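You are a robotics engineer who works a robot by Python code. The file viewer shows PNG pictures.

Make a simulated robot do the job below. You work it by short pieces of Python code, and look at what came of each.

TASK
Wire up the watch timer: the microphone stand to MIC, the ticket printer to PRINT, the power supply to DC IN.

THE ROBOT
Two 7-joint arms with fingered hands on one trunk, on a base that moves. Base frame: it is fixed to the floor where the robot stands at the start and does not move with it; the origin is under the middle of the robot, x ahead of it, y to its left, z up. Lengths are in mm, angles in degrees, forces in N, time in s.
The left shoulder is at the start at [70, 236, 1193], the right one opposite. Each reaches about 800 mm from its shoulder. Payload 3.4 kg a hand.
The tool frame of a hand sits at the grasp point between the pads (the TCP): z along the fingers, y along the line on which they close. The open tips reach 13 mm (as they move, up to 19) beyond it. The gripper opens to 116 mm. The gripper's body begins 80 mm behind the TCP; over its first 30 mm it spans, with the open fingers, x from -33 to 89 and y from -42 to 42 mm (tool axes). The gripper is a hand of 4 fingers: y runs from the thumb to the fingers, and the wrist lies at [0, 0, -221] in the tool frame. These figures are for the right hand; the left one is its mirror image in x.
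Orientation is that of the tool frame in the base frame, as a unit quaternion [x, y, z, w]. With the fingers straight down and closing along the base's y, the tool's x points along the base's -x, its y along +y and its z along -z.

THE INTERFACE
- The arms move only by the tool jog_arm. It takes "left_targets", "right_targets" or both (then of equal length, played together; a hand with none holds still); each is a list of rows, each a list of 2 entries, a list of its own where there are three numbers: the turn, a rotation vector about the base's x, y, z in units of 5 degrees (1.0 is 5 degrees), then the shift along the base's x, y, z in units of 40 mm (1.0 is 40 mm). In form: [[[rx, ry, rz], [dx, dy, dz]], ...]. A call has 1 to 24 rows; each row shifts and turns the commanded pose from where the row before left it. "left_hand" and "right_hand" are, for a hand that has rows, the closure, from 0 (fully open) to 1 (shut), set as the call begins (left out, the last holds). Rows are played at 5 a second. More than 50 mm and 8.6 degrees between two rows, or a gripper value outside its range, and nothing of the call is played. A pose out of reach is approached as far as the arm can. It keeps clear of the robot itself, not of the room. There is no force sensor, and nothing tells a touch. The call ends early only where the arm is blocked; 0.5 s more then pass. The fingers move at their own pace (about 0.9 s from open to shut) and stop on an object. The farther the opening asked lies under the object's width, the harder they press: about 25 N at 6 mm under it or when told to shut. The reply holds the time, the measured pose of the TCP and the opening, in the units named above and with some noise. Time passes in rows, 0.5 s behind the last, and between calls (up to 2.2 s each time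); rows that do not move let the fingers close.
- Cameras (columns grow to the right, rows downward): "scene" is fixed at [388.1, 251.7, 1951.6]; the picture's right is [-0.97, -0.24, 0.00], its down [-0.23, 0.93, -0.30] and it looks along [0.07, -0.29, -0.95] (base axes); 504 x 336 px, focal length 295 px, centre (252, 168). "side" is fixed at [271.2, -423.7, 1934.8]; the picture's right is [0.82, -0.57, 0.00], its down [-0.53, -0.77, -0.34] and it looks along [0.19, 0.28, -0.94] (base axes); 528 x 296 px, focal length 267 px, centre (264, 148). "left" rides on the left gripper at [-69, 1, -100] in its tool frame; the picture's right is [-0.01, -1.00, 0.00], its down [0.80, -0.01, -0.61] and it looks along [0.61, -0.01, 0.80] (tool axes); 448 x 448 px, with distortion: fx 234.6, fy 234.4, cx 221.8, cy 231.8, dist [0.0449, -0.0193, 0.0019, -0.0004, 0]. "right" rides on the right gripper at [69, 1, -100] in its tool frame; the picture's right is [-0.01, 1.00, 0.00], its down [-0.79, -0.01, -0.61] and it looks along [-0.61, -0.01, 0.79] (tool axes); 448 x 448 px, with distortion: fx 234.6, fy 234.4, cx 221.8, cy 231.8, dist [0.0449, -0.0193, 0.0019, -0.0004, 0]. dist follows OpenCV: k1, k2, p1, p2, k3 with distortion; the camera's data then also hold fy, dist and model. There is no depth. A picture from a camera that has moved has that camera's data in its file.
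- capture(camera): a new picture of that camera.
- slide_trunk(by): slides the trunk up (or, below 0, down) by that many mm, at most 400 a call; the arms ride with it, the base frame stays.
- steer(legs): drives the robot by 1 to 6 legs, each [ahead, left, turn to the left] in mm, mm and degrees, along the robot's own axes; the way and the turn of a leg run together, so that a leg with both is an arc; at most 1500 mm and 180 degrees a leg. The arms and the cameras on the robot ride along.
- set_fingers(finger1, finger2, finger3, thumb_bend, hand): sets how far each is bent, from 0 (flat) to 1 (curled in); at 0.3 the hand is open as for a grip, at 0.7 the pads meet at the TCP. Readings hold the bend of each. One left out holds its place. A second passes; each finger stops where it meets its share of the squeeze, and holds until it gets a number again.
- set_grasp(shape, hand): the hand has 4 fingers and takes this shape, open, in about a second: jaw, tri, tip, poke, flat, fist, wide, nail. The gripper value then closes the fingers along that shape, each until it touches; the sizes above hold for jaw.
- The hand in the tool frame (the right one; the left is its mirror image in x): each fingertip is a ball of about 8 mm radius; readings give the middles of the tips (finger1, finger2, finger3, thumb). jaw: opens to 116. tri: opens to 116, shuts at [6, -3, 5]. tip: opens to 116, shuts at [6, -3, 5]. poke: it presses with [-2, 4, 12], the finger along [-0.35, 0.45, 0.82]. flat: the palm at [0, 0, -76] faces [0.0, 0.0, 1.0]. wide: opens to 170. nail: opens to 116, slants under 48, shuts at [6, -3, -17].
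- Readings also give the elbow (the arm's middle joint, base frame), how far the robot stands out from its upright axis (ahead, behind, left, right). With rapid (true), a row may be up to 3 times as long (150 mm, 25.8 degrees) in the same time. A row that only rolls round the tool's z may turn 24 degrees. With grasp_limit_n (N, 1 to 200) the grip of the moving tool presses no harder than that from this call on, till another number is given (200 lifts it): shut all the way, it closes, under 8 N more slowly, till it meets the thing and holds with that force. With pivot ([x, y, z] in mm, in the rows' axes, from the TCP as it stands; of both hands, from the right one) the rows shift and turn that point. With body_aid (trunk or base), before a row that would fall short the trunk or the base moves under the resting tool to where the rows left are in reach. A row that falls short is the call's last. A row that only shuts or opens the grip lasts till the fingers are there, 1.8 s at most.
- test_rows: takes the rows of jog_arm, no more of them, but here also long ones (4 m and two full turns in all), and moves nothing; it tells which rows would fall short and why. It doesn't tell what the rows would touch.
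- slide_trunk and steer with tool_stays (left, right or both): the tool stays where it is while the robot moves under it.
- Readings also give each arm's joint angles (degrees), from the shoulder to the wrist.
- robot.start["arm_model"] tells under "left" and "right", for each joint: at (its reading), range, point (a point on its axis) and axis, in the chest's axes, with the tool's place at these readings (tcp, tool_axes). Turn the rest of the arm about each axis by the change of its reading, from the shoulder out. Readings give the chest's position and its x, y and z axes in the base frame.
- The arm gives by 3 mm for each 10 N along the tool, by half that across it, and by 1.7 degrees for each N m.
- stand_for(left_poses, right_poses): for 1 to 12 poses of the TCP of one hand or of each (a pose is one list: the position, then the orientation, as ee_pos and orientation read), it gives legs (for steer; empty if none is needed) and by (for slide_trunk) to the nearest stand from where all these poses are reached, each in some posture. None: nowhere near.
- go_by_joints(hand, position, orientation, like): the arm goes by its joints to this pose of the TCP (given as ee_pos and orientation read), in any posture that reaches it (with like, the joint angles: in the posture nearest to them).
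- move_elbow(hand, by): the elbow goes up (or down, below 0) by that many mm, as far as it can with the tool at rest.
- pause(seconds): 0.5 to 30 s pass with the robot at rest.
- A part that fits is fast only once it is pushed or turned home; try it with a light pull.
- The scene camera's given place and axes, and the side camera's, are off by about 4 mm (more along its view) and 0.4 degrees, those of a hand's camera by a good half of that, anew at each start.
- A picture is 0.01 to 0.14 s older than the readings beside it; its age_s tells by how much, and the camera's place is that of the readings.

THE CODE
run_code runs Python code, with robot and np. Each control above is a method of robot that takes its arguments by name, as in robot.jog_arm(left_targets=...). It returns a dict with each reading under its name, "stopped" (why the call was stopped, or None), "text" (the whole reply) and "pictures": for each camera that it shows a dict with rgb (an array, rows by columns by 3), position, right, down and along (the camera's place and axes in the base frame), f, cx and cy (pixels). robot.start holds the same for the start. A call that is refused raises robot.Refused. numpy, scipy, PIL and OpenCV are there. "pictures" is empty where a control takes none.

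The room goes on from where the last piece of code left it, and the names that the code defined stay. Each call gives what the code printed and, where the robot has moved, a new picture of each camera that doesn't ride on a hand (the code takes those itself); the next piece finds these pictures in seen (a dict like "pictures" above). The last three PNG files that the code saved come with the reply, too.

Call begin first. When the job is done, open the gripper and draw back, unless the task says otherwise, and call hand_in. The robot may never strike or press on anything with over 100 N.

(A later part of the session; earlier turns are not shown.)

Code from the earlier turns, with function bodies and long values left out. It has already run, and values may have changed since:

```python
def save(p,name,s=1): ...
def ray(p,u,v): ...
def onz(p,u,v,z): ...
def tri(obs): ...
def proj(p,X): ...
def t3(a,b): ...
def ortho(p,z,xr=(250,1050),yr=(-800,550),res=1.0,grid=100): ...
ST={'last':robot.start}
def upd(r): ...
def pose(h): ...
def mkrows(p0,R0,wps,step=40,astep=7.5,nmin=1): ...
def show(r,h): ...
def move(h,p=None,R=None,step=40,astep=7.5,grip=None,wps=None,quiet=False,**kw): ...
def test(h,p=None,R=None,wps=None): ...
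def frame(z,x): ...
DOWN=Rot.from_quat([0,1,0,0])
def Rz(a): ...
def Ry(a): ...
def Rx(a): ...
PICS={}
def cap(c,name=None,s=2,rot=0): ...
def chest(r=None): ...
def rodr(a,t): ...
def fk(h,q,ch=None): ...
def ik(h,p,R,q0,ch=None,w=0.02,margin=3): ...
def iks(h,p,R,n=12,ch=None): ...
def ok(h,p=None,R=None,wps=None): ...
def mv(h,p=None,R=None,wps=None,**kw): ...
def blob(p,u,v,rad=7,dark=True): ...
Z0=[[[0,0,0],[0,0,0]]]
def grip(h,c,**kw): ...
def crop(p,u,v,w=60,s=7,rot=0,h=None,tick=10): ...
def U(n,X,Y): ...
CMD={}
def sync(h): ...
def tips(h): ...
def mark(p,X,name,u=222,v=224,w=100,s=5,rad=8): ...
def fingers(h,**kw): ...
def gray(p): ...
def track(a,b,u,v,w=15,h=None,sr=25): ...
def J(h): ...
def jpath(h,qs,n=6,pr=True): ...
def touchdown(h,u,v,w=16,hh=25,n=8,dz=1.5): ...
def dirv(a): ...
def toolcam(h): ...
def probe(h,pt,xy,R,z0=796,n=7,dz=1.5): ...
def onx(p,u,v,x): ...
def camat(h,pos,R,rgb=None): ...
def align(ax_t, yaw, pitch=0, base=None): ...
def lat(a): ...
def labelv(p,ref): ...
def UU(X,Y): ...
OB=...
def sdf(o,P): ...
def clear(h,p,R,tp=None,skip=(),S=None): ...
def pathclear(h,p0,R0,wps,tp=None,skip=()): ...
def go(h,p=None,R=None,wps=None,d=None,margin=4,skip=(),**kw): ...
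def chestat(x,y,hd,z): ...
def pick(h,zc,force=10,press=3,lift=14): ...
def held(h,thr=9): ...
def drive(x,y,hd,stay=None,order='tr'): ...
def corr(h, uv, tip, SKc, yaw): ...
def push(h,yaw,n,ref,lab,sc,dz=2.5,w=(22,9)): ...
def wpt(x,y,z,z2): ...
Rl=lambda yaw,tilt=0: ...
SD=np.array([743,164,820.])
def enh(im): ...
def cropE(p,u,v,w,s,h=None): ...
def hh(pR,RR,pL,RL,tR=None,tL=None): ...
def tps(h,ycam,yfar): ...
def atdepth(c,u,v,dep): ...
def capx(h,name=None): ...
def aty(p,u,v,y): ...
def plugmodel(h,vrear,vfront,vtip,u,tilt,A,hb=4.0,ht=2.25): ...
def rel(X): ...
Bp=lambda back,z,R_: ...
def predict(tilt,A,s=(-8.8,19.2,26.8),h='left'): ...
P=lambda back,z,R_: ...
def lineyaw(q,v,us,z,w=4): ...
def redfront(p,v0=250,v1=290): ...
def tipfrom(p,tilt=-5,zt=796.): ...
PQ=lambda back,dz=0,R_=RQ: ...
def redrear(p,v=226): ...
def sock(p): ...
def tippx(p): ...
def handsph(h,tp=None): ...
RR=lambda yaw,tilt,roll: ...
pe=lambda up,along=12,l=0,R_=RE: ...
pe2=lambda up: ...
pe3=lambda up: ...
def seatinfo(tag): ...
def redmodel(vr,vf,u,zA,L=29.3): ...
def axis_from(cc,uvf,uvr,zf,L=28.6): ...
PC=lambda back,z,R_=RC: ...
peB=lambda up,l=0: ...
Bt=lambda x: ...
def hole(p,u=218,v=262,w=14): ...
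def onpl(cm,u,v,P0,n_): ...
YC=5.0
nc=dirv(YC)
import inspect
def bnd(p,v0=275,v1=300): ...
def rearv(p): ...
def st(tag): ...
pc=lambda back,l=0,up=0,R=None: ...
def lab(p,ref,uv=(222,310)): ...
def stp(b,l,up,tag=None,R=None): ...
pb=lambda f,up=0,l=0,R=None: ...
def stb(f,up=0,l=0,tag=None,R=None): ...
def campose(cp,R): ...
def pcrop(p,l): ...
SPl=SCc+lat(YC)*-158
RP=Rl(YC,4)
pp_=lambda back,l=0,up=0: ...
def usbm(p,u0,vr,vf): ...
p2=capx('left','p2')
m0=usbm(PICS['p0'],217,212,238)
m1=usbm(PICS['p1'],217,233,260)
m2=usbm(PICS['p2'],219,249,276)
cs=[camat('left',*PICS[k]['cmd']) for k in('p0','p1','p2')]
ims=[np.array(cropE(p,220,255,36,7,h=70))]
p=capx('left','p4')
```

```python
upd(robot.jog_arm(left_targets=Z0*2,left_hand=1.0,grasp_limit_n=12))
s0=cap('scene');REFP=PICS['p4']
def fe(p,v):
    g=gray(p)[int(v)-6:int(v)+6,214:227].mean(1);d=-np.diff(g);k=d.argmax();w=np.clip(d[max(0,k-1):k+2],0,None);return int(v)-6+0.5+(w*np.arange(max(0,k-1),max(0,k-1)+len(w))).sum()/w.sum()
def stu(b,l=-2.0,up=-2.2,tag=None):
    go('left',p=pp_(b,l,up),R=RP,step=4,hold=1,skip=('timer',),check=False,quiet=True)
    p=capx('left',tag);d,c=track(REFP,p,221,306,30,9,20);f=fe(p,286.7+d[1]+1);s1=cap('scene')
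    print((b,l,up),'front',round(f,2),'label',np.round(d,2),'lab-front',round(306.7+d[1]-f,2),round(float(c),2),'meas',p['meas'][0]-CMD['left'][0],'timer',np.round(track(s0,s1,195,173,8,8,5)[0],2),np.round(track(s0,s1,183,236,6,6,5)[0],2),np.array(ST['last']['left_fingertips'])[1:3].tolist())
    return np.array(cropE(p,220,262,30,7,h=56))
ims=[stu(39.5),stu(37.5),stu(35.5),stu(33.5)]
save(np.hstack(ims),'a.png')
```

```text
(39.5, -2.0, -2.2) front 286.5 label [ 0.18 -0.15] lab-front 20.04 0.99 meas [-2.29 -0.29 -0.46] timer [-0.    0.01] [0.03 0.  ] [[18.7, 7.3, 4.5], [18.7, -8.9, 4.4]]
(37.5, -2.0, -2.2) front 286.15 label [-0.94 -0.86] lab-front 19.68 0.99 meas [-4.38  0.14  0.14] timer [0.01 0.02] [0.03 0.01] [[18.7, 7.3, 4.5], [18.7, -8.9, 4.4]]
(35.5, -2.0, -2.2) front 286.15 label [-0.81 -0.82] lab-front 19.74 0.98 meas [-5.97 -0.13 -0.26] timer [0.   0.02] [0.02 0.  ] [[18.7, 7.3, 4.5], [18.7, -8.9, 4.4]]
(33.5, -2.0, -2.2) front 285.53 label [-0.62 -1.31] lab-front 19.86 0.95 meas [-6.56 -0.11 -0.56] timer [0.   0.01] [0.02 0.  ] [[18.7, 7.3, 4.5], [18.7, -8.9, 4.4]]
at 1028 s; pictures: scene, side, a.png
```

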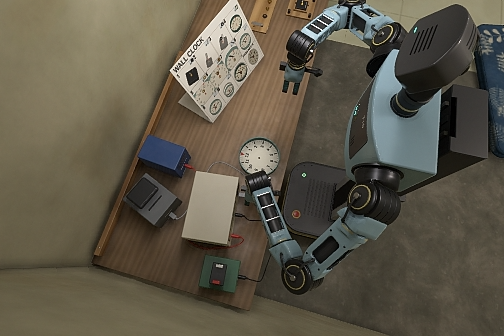

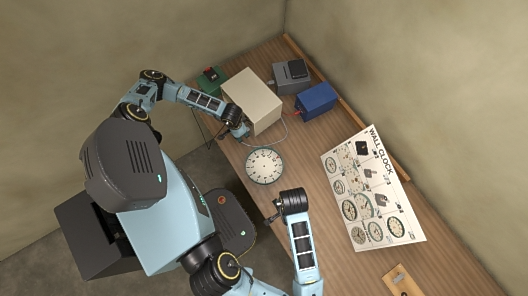

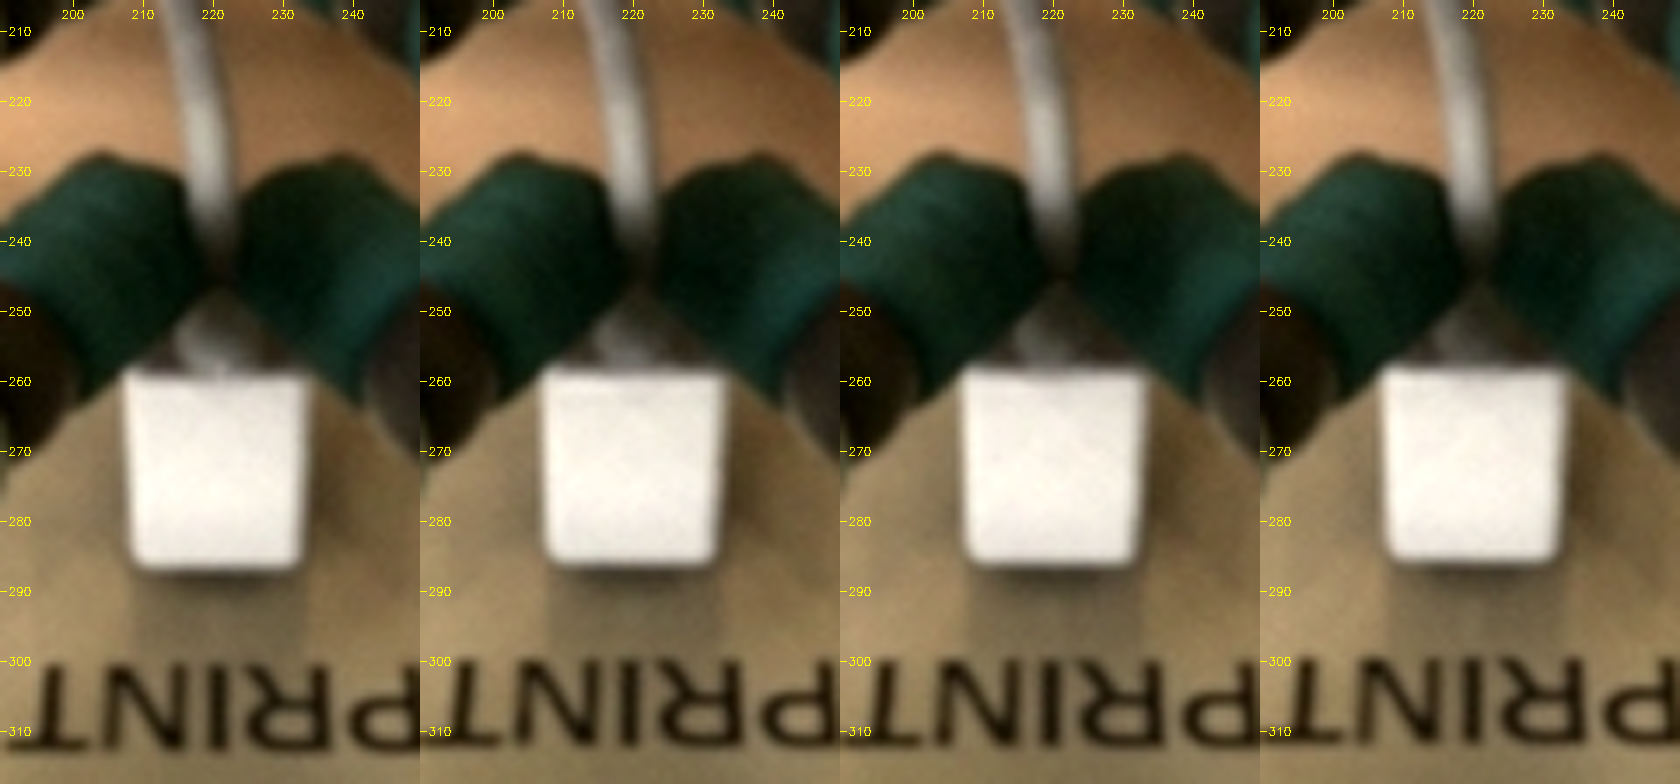

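```python
ims=[]
for b in (32,30.5,29):
    ims.append(stu(b))
    s1=cap('scene')
    if np.abs(track(s0,s1,195,173,8,8,5)[0]).max()>0.15:break
save(np.hstack(ims),'a.png')
```

```text
(32, -2.0, -2.2) front 285.63 label [-0.59 -1.08] lab-front 19.99 0.96 meas [-6.96 -0.24 -0.86] timer [-0.08 -0.02] [-0.01  0.04] [[18.7, 7.3, 4.5], [18.7, -8.9, 4.4]]
(30.5, -2.0, -2.2) front 285.49 label [-0.45 -1.36] lab-front 19.85 0.93 meas [-7.95 -1.47 -0.86] timer [-0.65  0.1 ] [-0.13  0.12] [[18.7, 7.3, 4.5], [18.7, -8.6, 4.3]]
at 1029 s; pictures: scene, side, a.png
```

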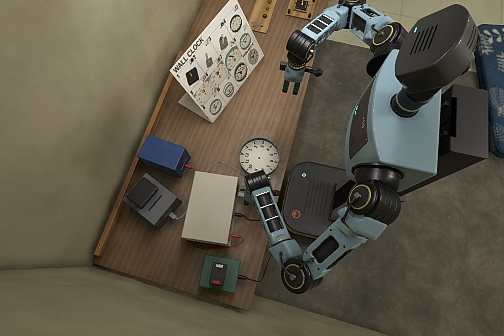

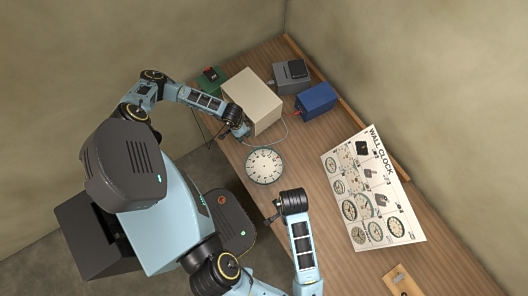

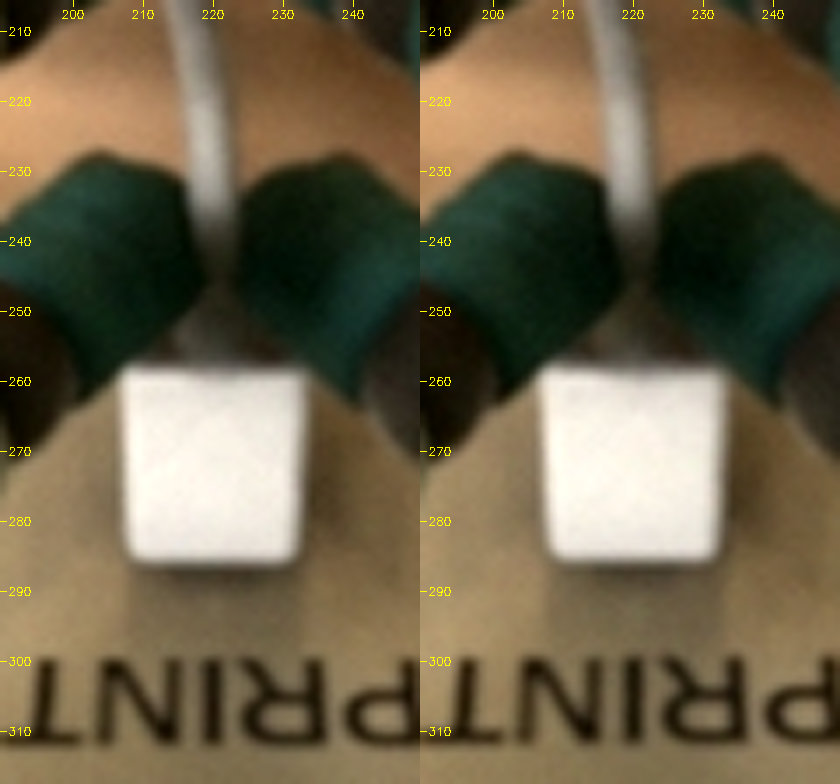

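```python
_=stu(36.5)
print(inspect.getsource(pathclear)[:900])
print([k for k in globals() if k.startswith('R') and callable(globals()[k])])
Rr=lambda yaw,lean=0,tilt=0:Rz(yaw)*Rx(lean)*Ry(-tilt)*DOWN
for nm,pos,R in [('rear',[688,15,915],Rr(5)),('rear20',[688,15,915],Rr(5,20)),('rear30',[688,10,915],Rr(5,30)),('rear30t',[688,10,915],Rr(5,30,10)),('top',[600,20,941],Rr(5,0)),('top20',[600,20,941],Rr(5,20))]:
    r=robot.test_rows(right_targets=mkrows(*CMD['right'],[(np.array(pos)+[0,-40,70],R),(pos,R)],1e4,170));print(nm,R.apply([0,0,1]).round(2),r['text'].split('\n')[0][:200])
```

```text
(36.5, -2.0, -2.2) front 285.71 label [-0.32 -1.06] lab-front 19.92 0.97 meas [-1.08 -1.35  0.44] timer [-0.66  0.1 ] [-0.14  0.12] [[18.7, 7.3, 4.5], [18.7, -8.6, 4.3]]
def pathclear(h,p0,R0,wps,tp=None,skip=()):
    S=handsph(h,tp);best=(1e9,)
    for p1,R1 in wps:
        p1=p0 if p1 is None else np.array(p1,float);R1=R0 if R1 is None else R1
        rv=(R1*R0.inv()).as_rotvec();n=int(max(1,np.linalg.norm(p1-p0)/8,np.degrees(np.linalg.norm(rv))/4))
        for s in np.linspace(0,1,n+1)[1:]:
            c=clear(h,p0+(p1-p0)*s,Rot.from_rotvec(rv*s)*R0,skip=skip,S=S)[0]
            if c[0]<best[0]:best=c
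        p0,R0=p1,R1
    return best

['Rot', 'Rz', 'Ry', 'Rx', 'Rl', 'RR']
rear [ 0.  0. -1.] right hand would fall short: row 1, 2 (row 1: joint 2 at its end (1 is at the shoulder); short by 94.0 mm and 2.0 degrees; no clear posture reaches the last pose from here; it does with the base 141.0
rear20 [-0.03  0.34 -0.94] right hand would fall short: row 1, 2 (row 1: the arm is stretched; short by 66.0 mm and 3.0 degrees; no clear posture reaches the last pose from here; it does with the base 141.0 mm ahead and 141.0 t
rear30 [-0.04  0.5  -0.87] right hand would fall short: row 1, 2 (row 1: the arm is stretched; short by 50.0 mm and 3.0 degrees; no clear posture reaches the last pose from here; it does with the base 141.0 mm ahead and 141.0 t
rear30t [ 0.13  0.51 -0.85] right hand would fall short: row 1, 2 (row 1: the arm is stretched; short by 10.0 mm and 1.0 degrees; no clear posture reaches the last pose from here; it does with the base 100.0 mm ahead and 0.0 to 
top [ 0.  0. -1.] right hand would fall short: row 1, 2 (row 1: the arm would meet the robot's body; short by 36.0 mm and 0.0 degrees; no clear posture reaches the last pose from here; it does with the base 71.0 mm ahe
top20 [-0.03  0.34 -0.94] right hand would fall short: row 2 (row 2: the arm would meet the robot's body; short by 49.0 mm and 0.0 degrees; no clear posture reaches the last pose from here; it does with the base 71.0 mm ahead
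at 1030 s; pictures: scene, side
```

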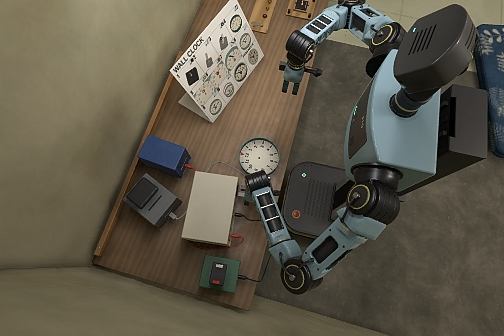

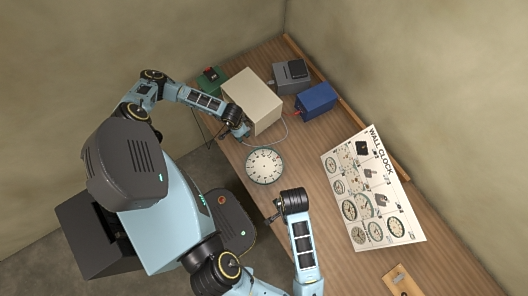

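```python
_=stu(38.0)
grip('left',0.8,grasp_limit_n=200)
go('left',wps=[(pp_(42,-2,30),RP),(pp_(45,-2,165),RP)],step=22,skip=())
nd=dirv(-23);Rd=Rl(-203,0)
go('left',wps=[([540,120,1000],Rl(-60,0)),([610,190,1000],Rl(-135,0)),([650,200,985],Rd)],step=35,astep=8)
for k,o in enumerate((28,12)):
    cp=SD-nd*o;cp[2]=1053
    tp=campose(cp,Rd)
    go('left',wps=[(tp,Rd)],step=25,hold=1,quiet=True)
    p=capx('left','y%d'%k);print(proj(p,[SD]))
def dcrop(p):
    u,v=proj(p,[SD])[0];return np.array(cropE(p,int(u),int(v),30,11,h=30))
save(np.hstack([dcrop(PICS['y0']),dcrop(PICS['y1'])]),'a.png')
```

```text
(38.0, -2.0, -2.2) front 285.75 label [-0.24 -1.15] lab-front 19.81 0.98 meas [ 0.02 -1.32  0.64] timer [-0.66  0.1 ] [-0.13  0.12] [[18.7, 7.3, 4.5], [18.7, -8.6, 4.3]]
left grip 0.8 gap 23.0 [0.62, 0.62, 0.62, 0.62] [[-19.0, 18.3, 5.2], [19.3, 20.7, 4.7], [19.5, -20.2, 5.3], [-18.8, -18.7, 4.3]]
left t 1033.5 cmd [444.91  19.81 988.66] meas-cmd [-1.31  2.29 -1.56] rot [-0.06 -0.13  0.16] gap 23.1 J [  44.   57.  -51.  132. -112.  102.  158.] elb [ 270.  272. 1143.]
left t 1040.4 cmd [650. 200. 985.] meas-cmd [-1.7 -0.2 -0.3] rot [-0.02  0.47 -0.07] gap 23.1 J [  71.   46.  -64.   61. -108.   94. -101.] elb [ 344.  232. 1194.]
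[[222.29  -6.31]]
[[221.06  20.77]]
Traceback (most recent call last):
  File "code240", line 14, in <module>
    save(np.hstack([dcrop(PICS['y0']),dcrop(PICS['y1'])]),'a.png')
         ~~~~~~~~~^^^^^^^^^^^^^^^^^^^^^^^^^^^^^^^^^^^^^^^
ValueError: all the input array dimensions except for the concatenation axis must match exactly, but along dimension 0, the array at index 0 has size 264 and the array at index 1 has size 550
at 1042 s; pictures: scene, side
```

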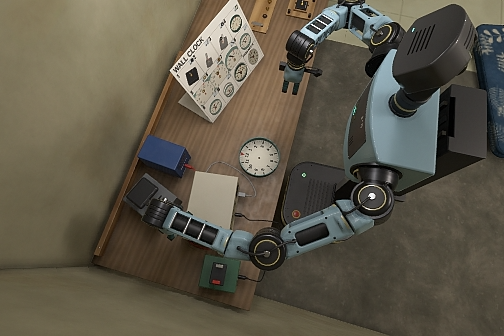

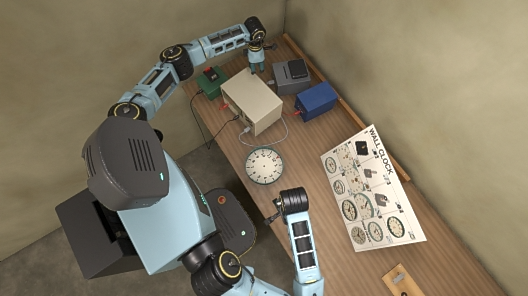

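```python
Rd=Rl(-203,-10)
for k,o in enumerate((12,26)):
    cp=SD-nd*o;cp[2]=1066
    tp=campose(cp,Rd)
    go('left',wps=[(tp,Rd)],step=20,hold=1,quiet=True)
    p=capx('left','y%d'%k);print(proj(p,[SD]))
def dcrop(p):
    u,v=proj(p,[SD])[0];return np.array(cropE(p,int(u),int(v),30,12,h=30))
save(np.hstack([dcrop(PICS['y0']),dcrop(PICS['y1'])]),'a.png');save(p,'b.png',2)
```

```text
[[221.48  90.08]]
[[222.85  72.63]]
at 1044 s; pictures: scene, side, a.png, b.png
```

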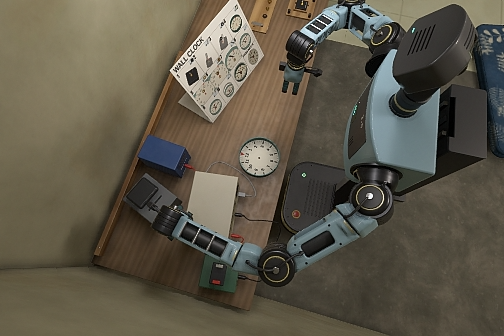

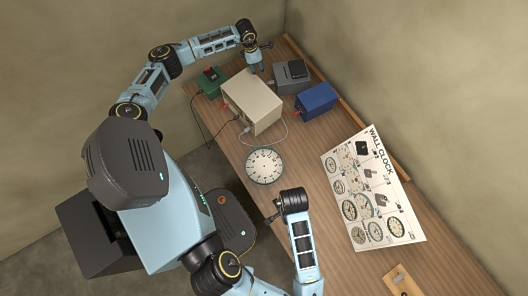

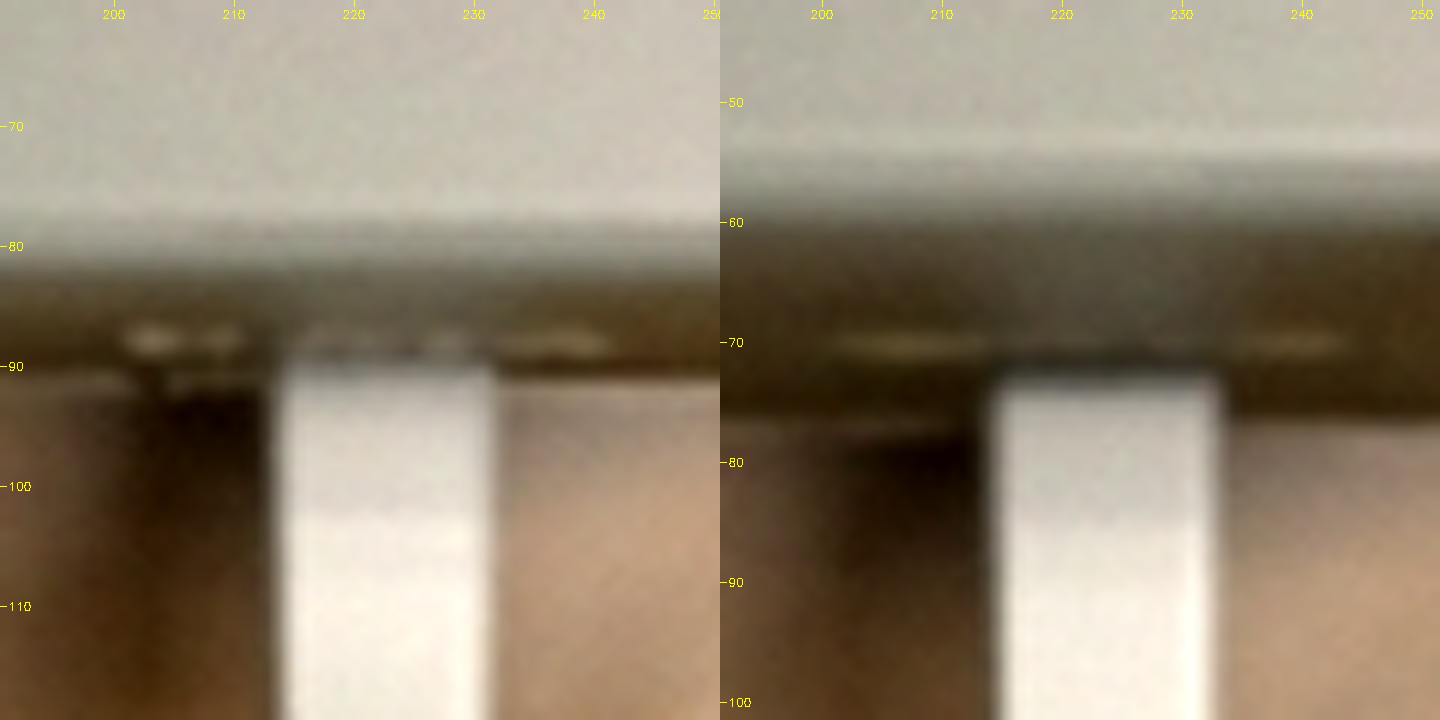

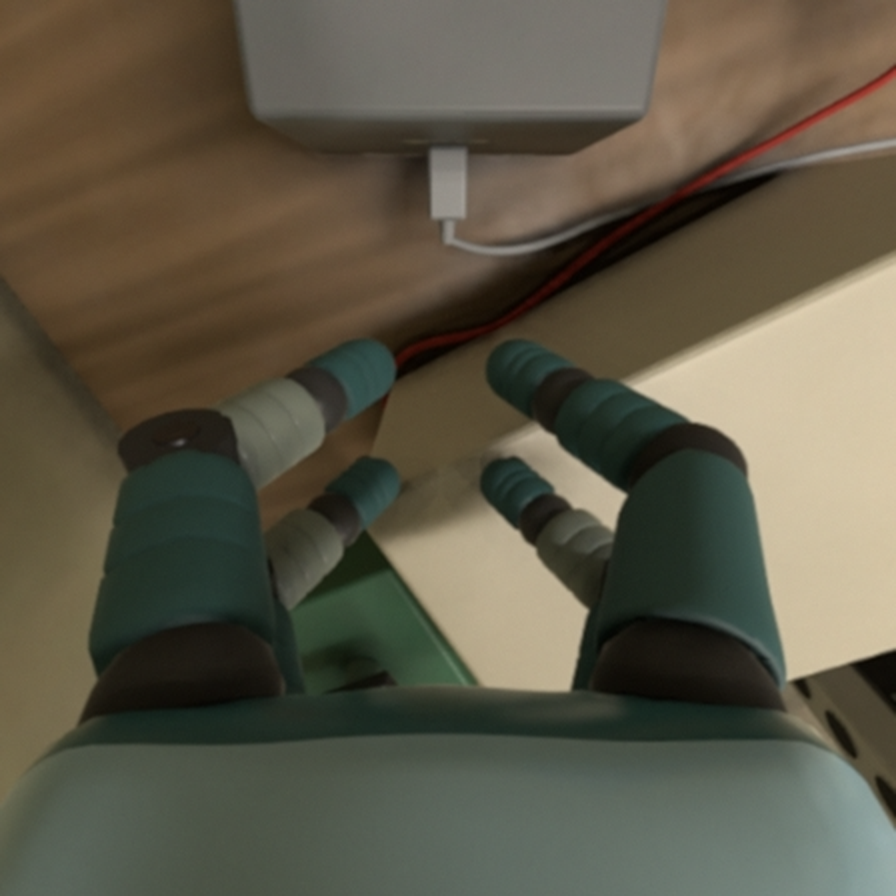

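```python
OB['timer']['c']=[581,114];OB['timer']['yaw']=5.2
BR=np.array([-19,0,4.7]);RPr=Rz(5.3)*Ry(-4)*DOWN
ppr=lambda back,l=0,up=0:SPl-nc*back+lat(YC)*l+np.array([0,0,up])-RPr.apply(BR)
r=robot.test_rows(right_targets=mkrows(*CMD['right'],[(ppr(45,-60,150),RPr),(ppr(45,0,100),RPr),(ppr(38,0,-2),RPr),(ppr(25,0,-2),RPr)],1e4,170));print(r['text'].split('\n')[0][:300])
RBr=Rl(-175,0)
for y in (30,50):
    r=robot.test_rows(left_targets=mkrows(*CMD['left'],[([705,y,970],RBr),([705,y,910],RBr),([685,y,910],RBr)],1e4,170));print(r['text'].split('\n')[0][:300])
```

```text
right hand would fall short: row 2, 3, 4 (row 2: the arm would meet the robot's body; short by 20.0 mm and 0.0 degrees; no clear posture reaches the last pose from here; it does with the base 71.0 mm ahead and 71.0 to the left; it does with the tool turned by [15.0, 1.0, 1.0] degrees about the base 
every row is in reach
every row is in reach
at 1044 s; pictures: scene, side
```

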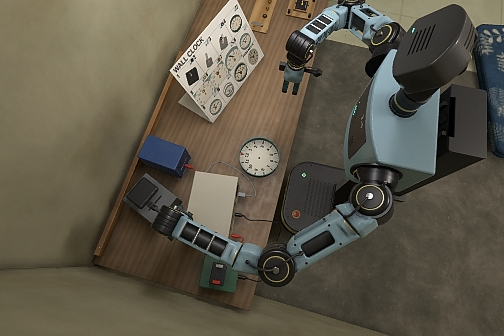

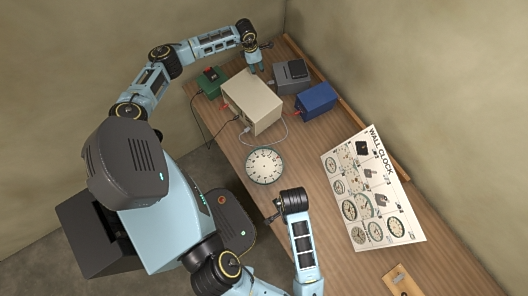

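```python
L=[list(map(float,np.r_[pp,RBr.as_quat()])) for pp in ([705,50,970],[685,50,910])]
Rr_=[list(map(float,np.r_[pp,RPr.as_quat()])) for pp in (ppr(45,15,100),ppr(38,15,-2),ppr(25,15,-2))]
r=robot.stand_for(left_poses=L,right_poses=Rr_);print(r['text'] if isinstance(r,dict) else r)
print(ST['last']['stands out'],ST['last']['left_elbow'],ST['last']['robot x, y, heading'])
```

```text
legs: [[150.0, 75.0, 0.0]]
by: 0.0
[670.0, 263.0, 495.0, 528.0] [328.9, 248.7, 1179.4] [75.2, -179.5, 0.4]
at 1044 s; pictures: scene, side
```

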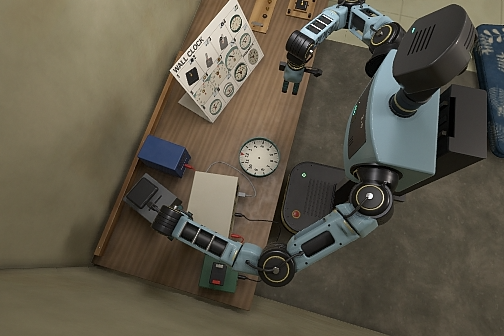

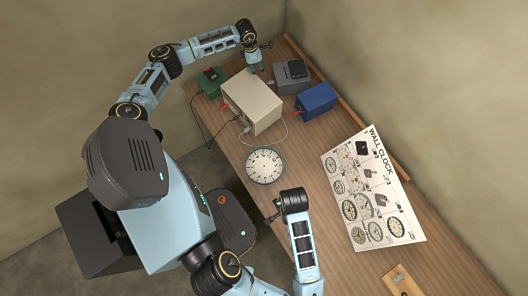

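```python
for roll in (12,16,22):
  for sh in ((0,0),(40,30),(50,60)):
    R=Rz(5.3)*Rx(roll)*Ry(-4)*DOWN
    f=lambda back,l=0,up=0:SPl-nc*back+lat(YC)*l+np.array([0,0,up])-R.apply(BR)-np.array([sh[0],sh[1],0])
    r=robot.test_rows(right_targets=mkrows(*CMD['right'],[(f(50,-60,150),R),(f(45,-10,60),R),(f(38,5,-6),R),(f(22,5,-6),R)],1e4,170));print(roll,sh,r['text'].split('\n')[0][:130])
```

```text
12 (0, 0) right hand would fall short: row 3 (row 3: the arm would meet the robot's body; short by 10.0 mm and 0.0 degrees; the last pose is
12 (40, 30) every row is in reach
12 (50, 60) every row is in reach
16 (0, 0) every row is in reach
16 (40, 30) every row is in reach
16 (50, 60) every row is in reach
22 (0, 0) every row is in reach
22 (40, 30) every row is in reach
22 (50, 60) every row is in reach
at 1044 s; pictures: scene, side
```

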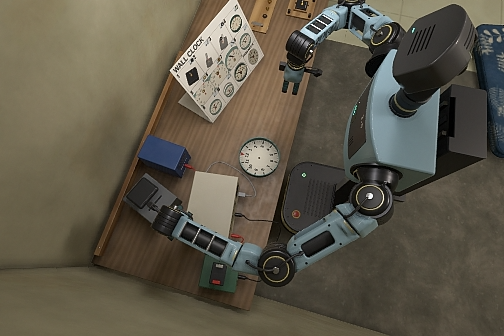

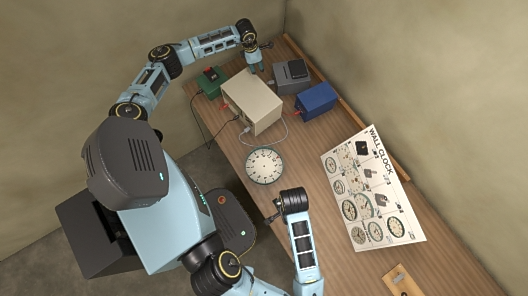

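```python
go('left',wps=[([700,150,985],Rl(-190,0)),([714,50,965],RBr)],step=25)
grip('left',1.0,grasp_limit_n=200)
go('left',wps=[([712,50,917],RBr)],step=12,hold=1)
p=capx('left','k0');s0=cap('scene')
save(np.array(cropE(p,220,235,70,6)),'a.png')
print(np.array(ST['last']['left_fingertips']))
```

```text
left t 1047.2 cmd [714.  50. 965.] meas-cmd [-2.1 -1.3  0.6] rot [ 0.22  0.24 -0.41] gap 23.1 J [  77.   14.  -67.   30. -113.   89.  -71.] elb [ 411.   98. 1206.]
left grip 1.0 gap 0.0 [0.71, 0.71, 0.72, 0.7] [[-18.7, 5.3, 4.8], [18.3, 4.4, 3.9], [18.8, -5.2, 4.0], [-19.4, -4.6, 4.2]]
left t 1050.3 cmd [712.  50. 917.] meas-cmd [ 0.5 -0.4 -1.3] rot [ 0.1   0.35 -0.41] gap 0.0 J [  75.    8.  -68.   19. -113.   82.  -76.] elb [ 411.   70. 1193.]
[[-18.7   5.3   4.8]
 [ 18.3   4.4   3.9]
 [ 18.8  -5.2   4. ]
 [-19.4  -4.6   4.2]]
at 1050 s; pictures: scene, side, a.png
```

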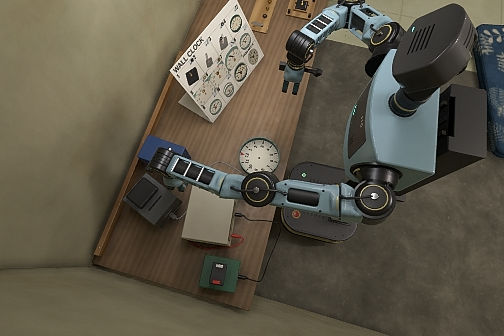

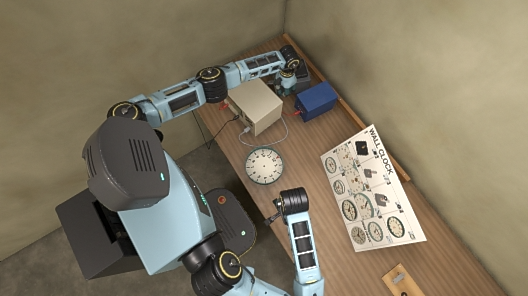

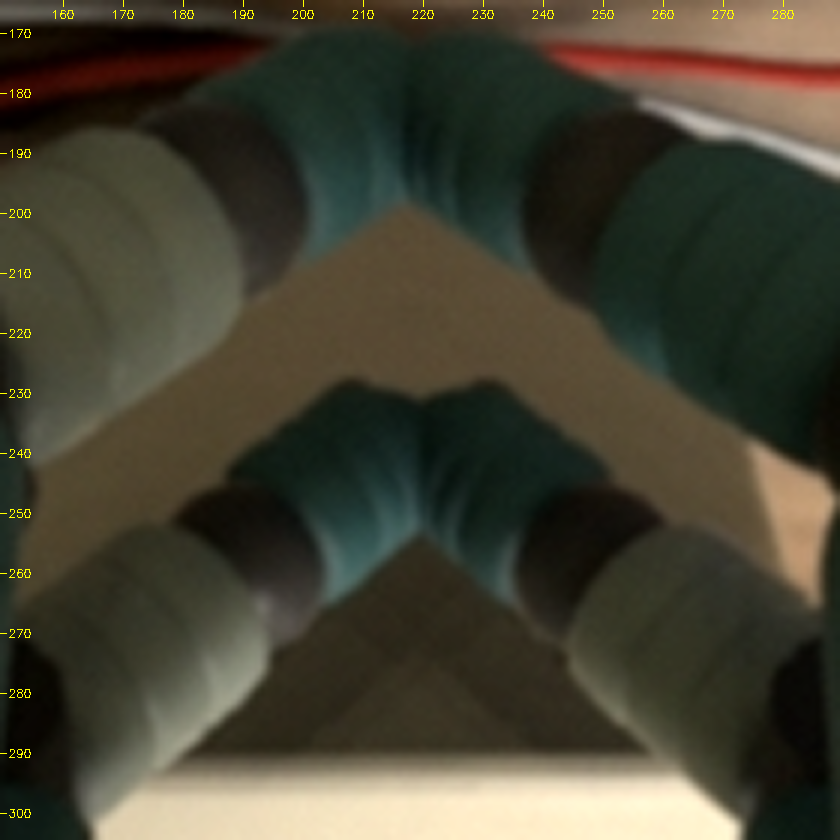

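```python
def topv(p):
    g=gray(p)[255:305,212:228].mean(1);d=np.diff(g);k=d.argmax();w=np.clip(d[max(0,k-2):k+3],0,None);return 255.5+(w*np.arange(max(0,k-2),max(0,k-2)+len(w))).sum()/w.sum()
print(topv(p))
for x in (703,701,699,697.5,696):
    go('left',p=[x,50-(712-x)*0.087,917],step=5,hold=1,skip=('timer',),check=False,quiet=True)
    p=capx('left');s1=cap('scene')
    print(x,round(topv(p),2),p['meas'][0]-CMD['left'][0],np.round(track(s0,s1,183,236,6,6,5)[0],2),np.round(track(s0,s1,232,205,5,10,4)[0],2))
    if (p['meas'][0]-CMD['left'][0])[0]>3.0:break
save(np.array(cropE(p,220,255,50,8)),'a.png')
```

```text
293.3392857142857
703 284.3 [-0.6  -0.32  0.7 ] [0.02 0.02] [-0.26  2.72]
701 280.55 [-1.5   0.56 -0.8 ] [0.02 0.03] [-0.77  4.  ]
699 277.45 [-1.8  -0.57 -1.2 ] [0.01 0.04] [-0.89  4.  ]
697.5 272.95 [-1.9   0.06  1.6 ] [0.01 0.07] [-0.95  4.  ]
696 274.2 [-1.4  -0.11 -0.4 ] [0.   0.06] [-2.83 -1.1 ]
at 1054 s; pictures: scene, side, a.png
```

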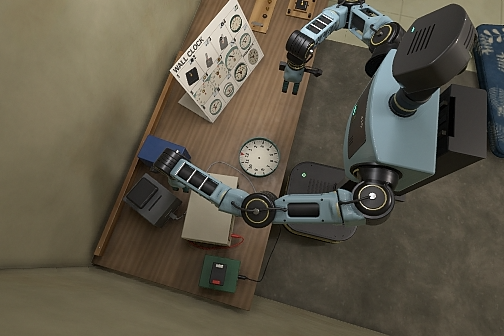

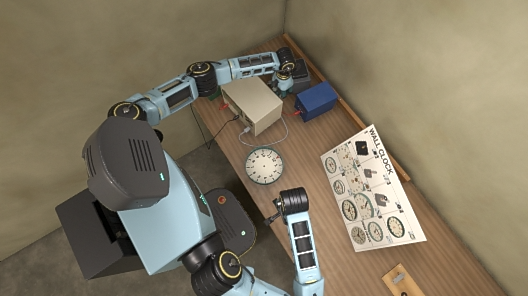

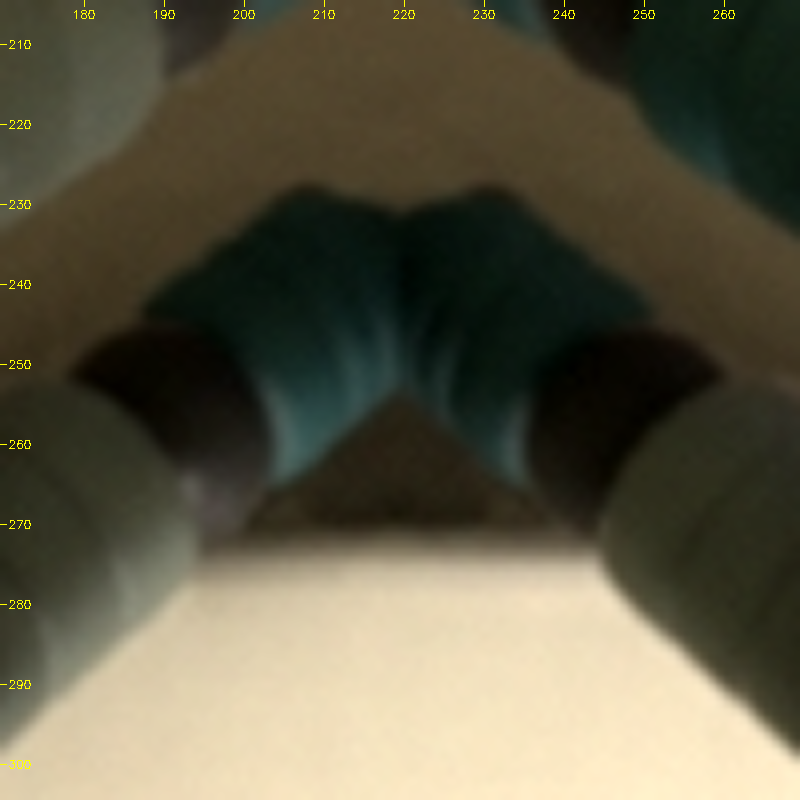

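```python
RPr=Rz(5.3)*Rx(18)*Ry(-4)*DOWN
zr=-RPr.apply([0,0,1]);zr=np.array([0,0,0])+Rz(5.3).apply(Rx(18).apply([0,0,1]))
SPr=SPl+nc*2+lat(YC)*-2.0+np.array([0,0,-2.2])
ppr=lambda back,l=0,up=0:SPr-nc*back+Rz(5.3).apply(Rx(18).apply([0,l,up]))-RPr.apply(BR)
go('right',wps=[([420,-200,985],RPr),(ppr(50,0,130),RPr)],step=30,grip=0.8)
go('right',wps=[(ppr(44,0,55),RPr)],step=20,hold=1)
q0=capx('right','r_p0')
go('right',wps=[(ppr(42,0,24),RPr)],step=12,hold=1)
q1=capx('right','r_p1')
for q in(q0,q1):print(proj(camat('right',*q['cmd']),[SPr+[0,0,4]-nc*2,SPr+[0,0,4]-nc*30]))
save(np.hstack([np.array(cropE(q,222,230,50,8,h=70)) for q in(q0,q1)]),'a.png')
print(pose('left')[0]-CMD['left'][0],topv(cap('left')))
```

```text
right t 1057.9 cmd [445.74 -21.59 944.94] meas-cmd [ 0.16 -2.21  0.66] rot [-0.08 -0.09 -0.04] gap 21.8 J [  48.   -2.  -69.   92. -132.   90.  164.] elb [ 357. -378. 1081.]
right t 1059.3 cmd [449.57   2.01 873.61] meas-cmd [-0.07  0.79  0.69] rot [-0.08 -0.09 -0.04] gap 21.8 J [  45.   -6.  -74.   79. -137.   79.  160.] elb [ 336. -356. 1067.]
right t 1060.5 cmd [450.68  11.72 844.12] meas-cmd [ 0.82 -0.12  2.18] rot [-0.08 -0.09 -0.04] gap 21.8 J [  44.   -9.  -75.   72. -138.   74.  158.] elb [ 333. -344. 1066.]
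[[223.37 235.7 ]
 [223.27 209.16]]
[[223.58 261.54]
 [223.49 233.86]]
[-1.8   1.39 -0.7 ] 275.1362329259525
at 1060 s; pictures: scene, side, a.png
```

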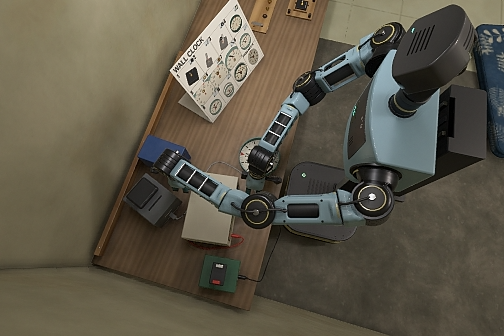

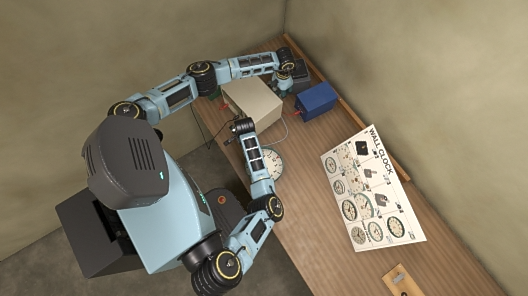

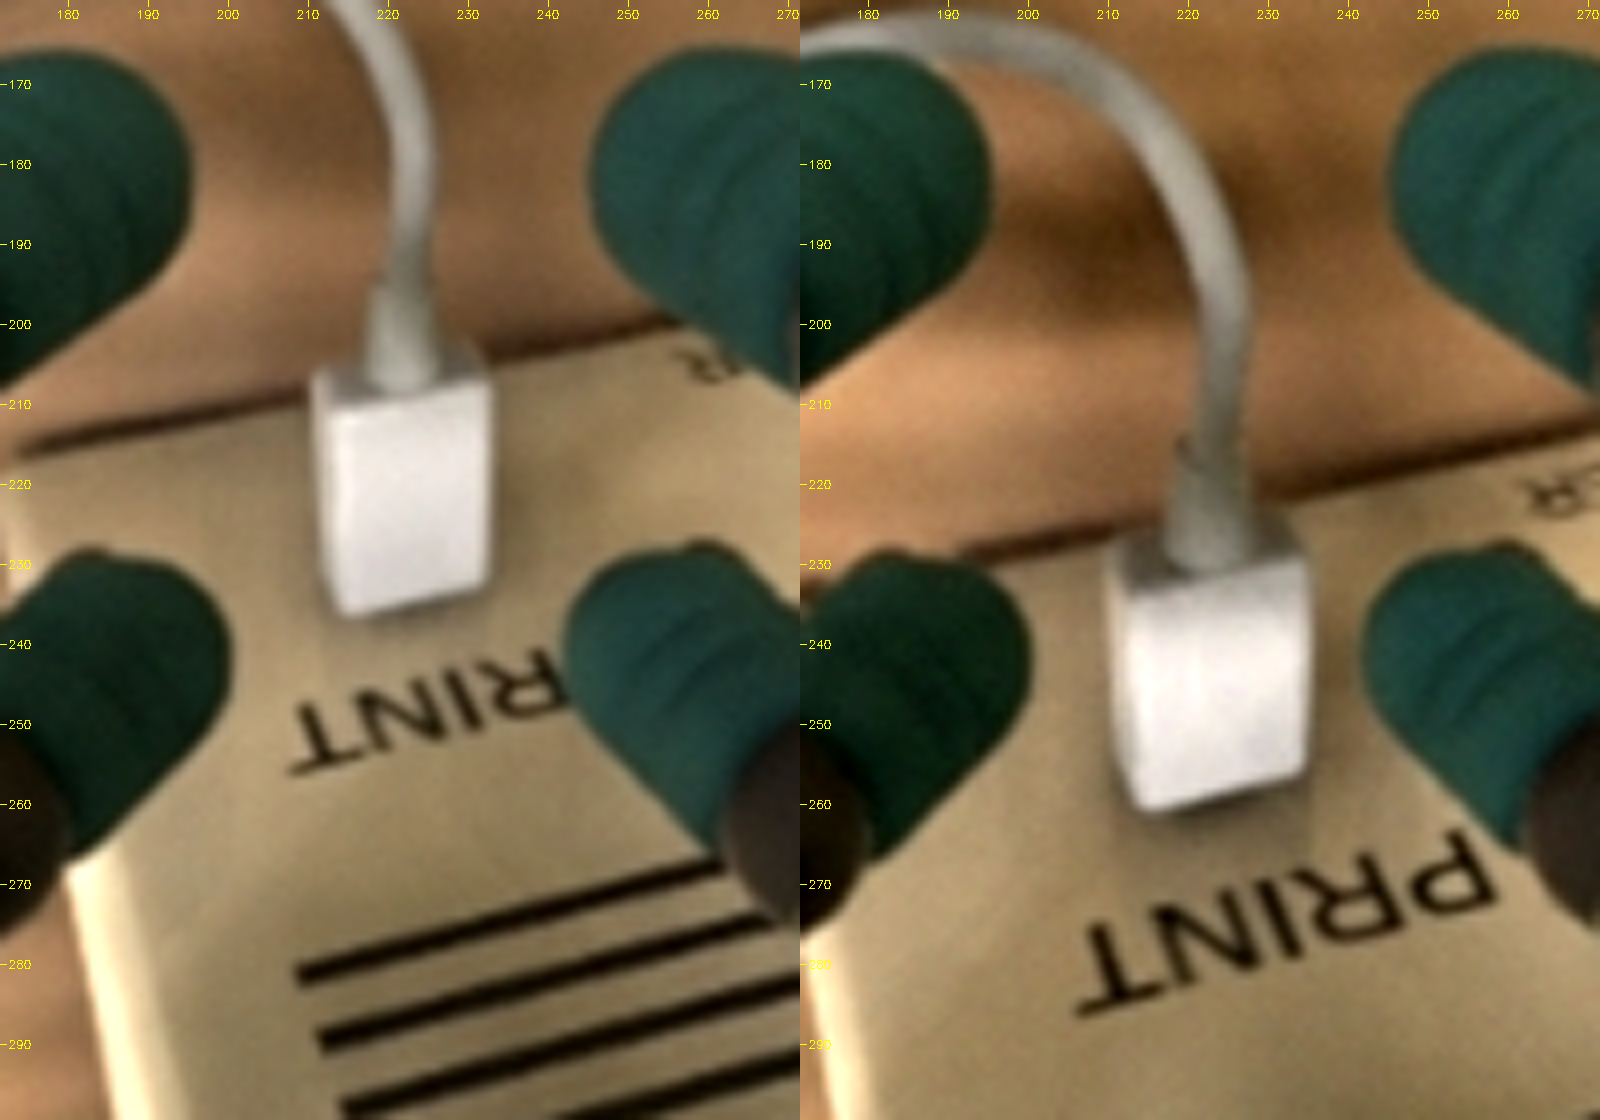

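```python
go('right',wps=[(ppr(42,0.5,-1.5),RPr)],step=8,hold=1)
q=capx('right','r_p2')
save(np.hstack([np.array(cropE(PICS['p3'],220,255,36,7,h=70)),np.array(cropE(q,222,255,36,7,h=70))]),'a.png')
```

```text
right t 1061.7 cmd [449.91  20.04 820.03] meas-cmd [ 0.29  0.26 -0.43] rot [-0.08 -0.09 -0.04] gap 21.8 J [  42.  -11.  -76.   65. -138.   70.  156.] elb [ 325. -330. 1064.]
at 1062 s; pictures: scene, side, a.png
```

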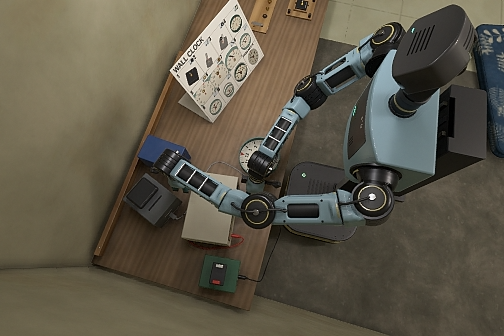

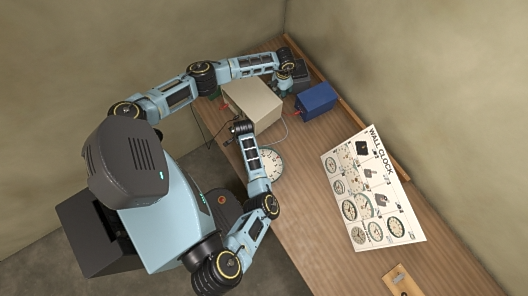

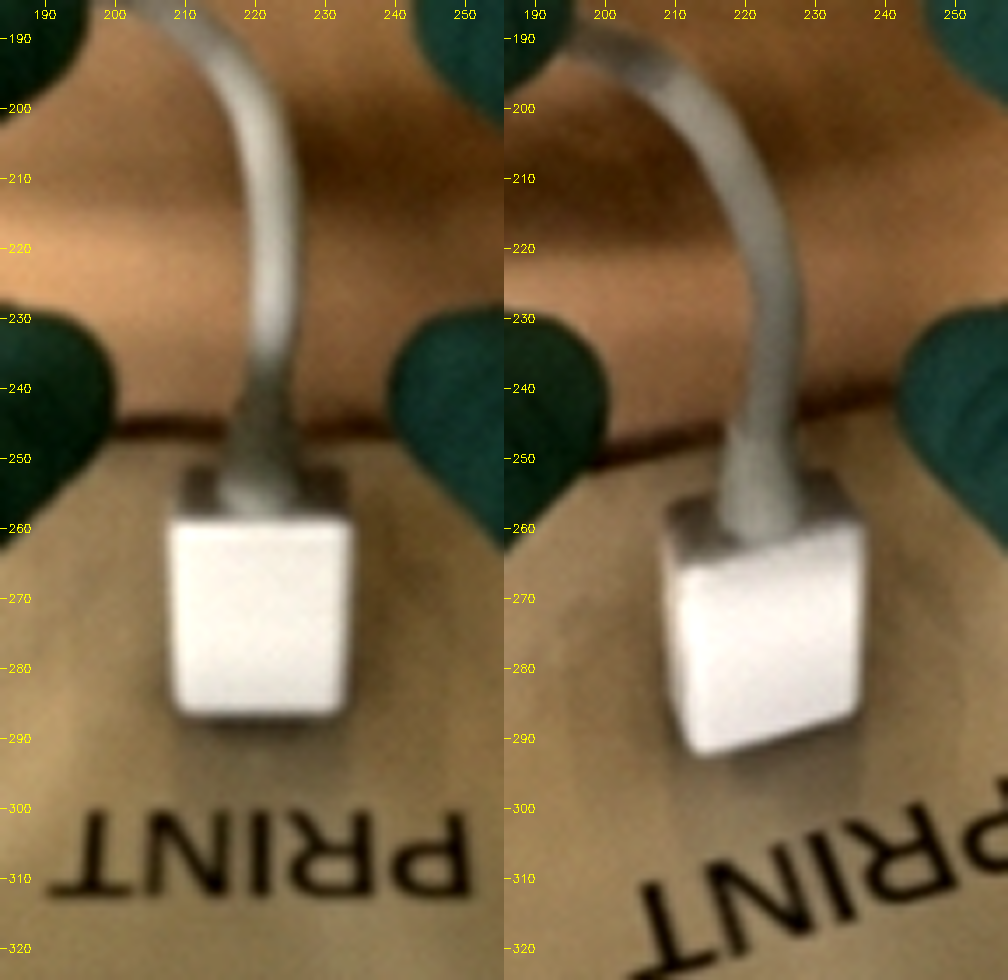

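```python
go('right',wps=[(ppr(39.8,0.9,-0.7),RPr)],step=5,hold=1,check=False,skip=('timer',))
grip('right',1.0,grasp_limit_n=6)
upd(robot.jog_arm(right_targets=Z0*2,right_hand=1.0,grasp_limit_n=14))
q=capx('right','r_p3');print(ST['last']['right_fingertips'])
save(np.hstack([np.array(cropE(PICS['p4'],220,255,36,7,h=70)),np.array(cropE(q,226,255,42,7,h=70))]),'a.png')
```

```text
right t 1062.3 cmd [452.09  20.37 820.91] meas-cmd [ 0.81 -0.27 -0.41] rot [-0.08 -0.09 -0.04] gap 21.8 J [  43.  -12.  -76.   65. -138.   70.  156.] elb [ 324. -332. 1062.]
right grip 1.0 gap 0.3 [0.69, 0.69, 0.68, 0.7] [[19.4, 8.5, 6.6], [-19.0, 10.2, 4.9], [-18.9, -10.0, 3.9], [19.1, -4.6, 5.7]]
[[18.6, 8.7, 6.8], [-19.0, 7.1, 3.7], [-18.7, -9.0, 3.5], [19.0, -2.2, 5.0]]
at 1065 s; pictures: scene, side, a.png
```

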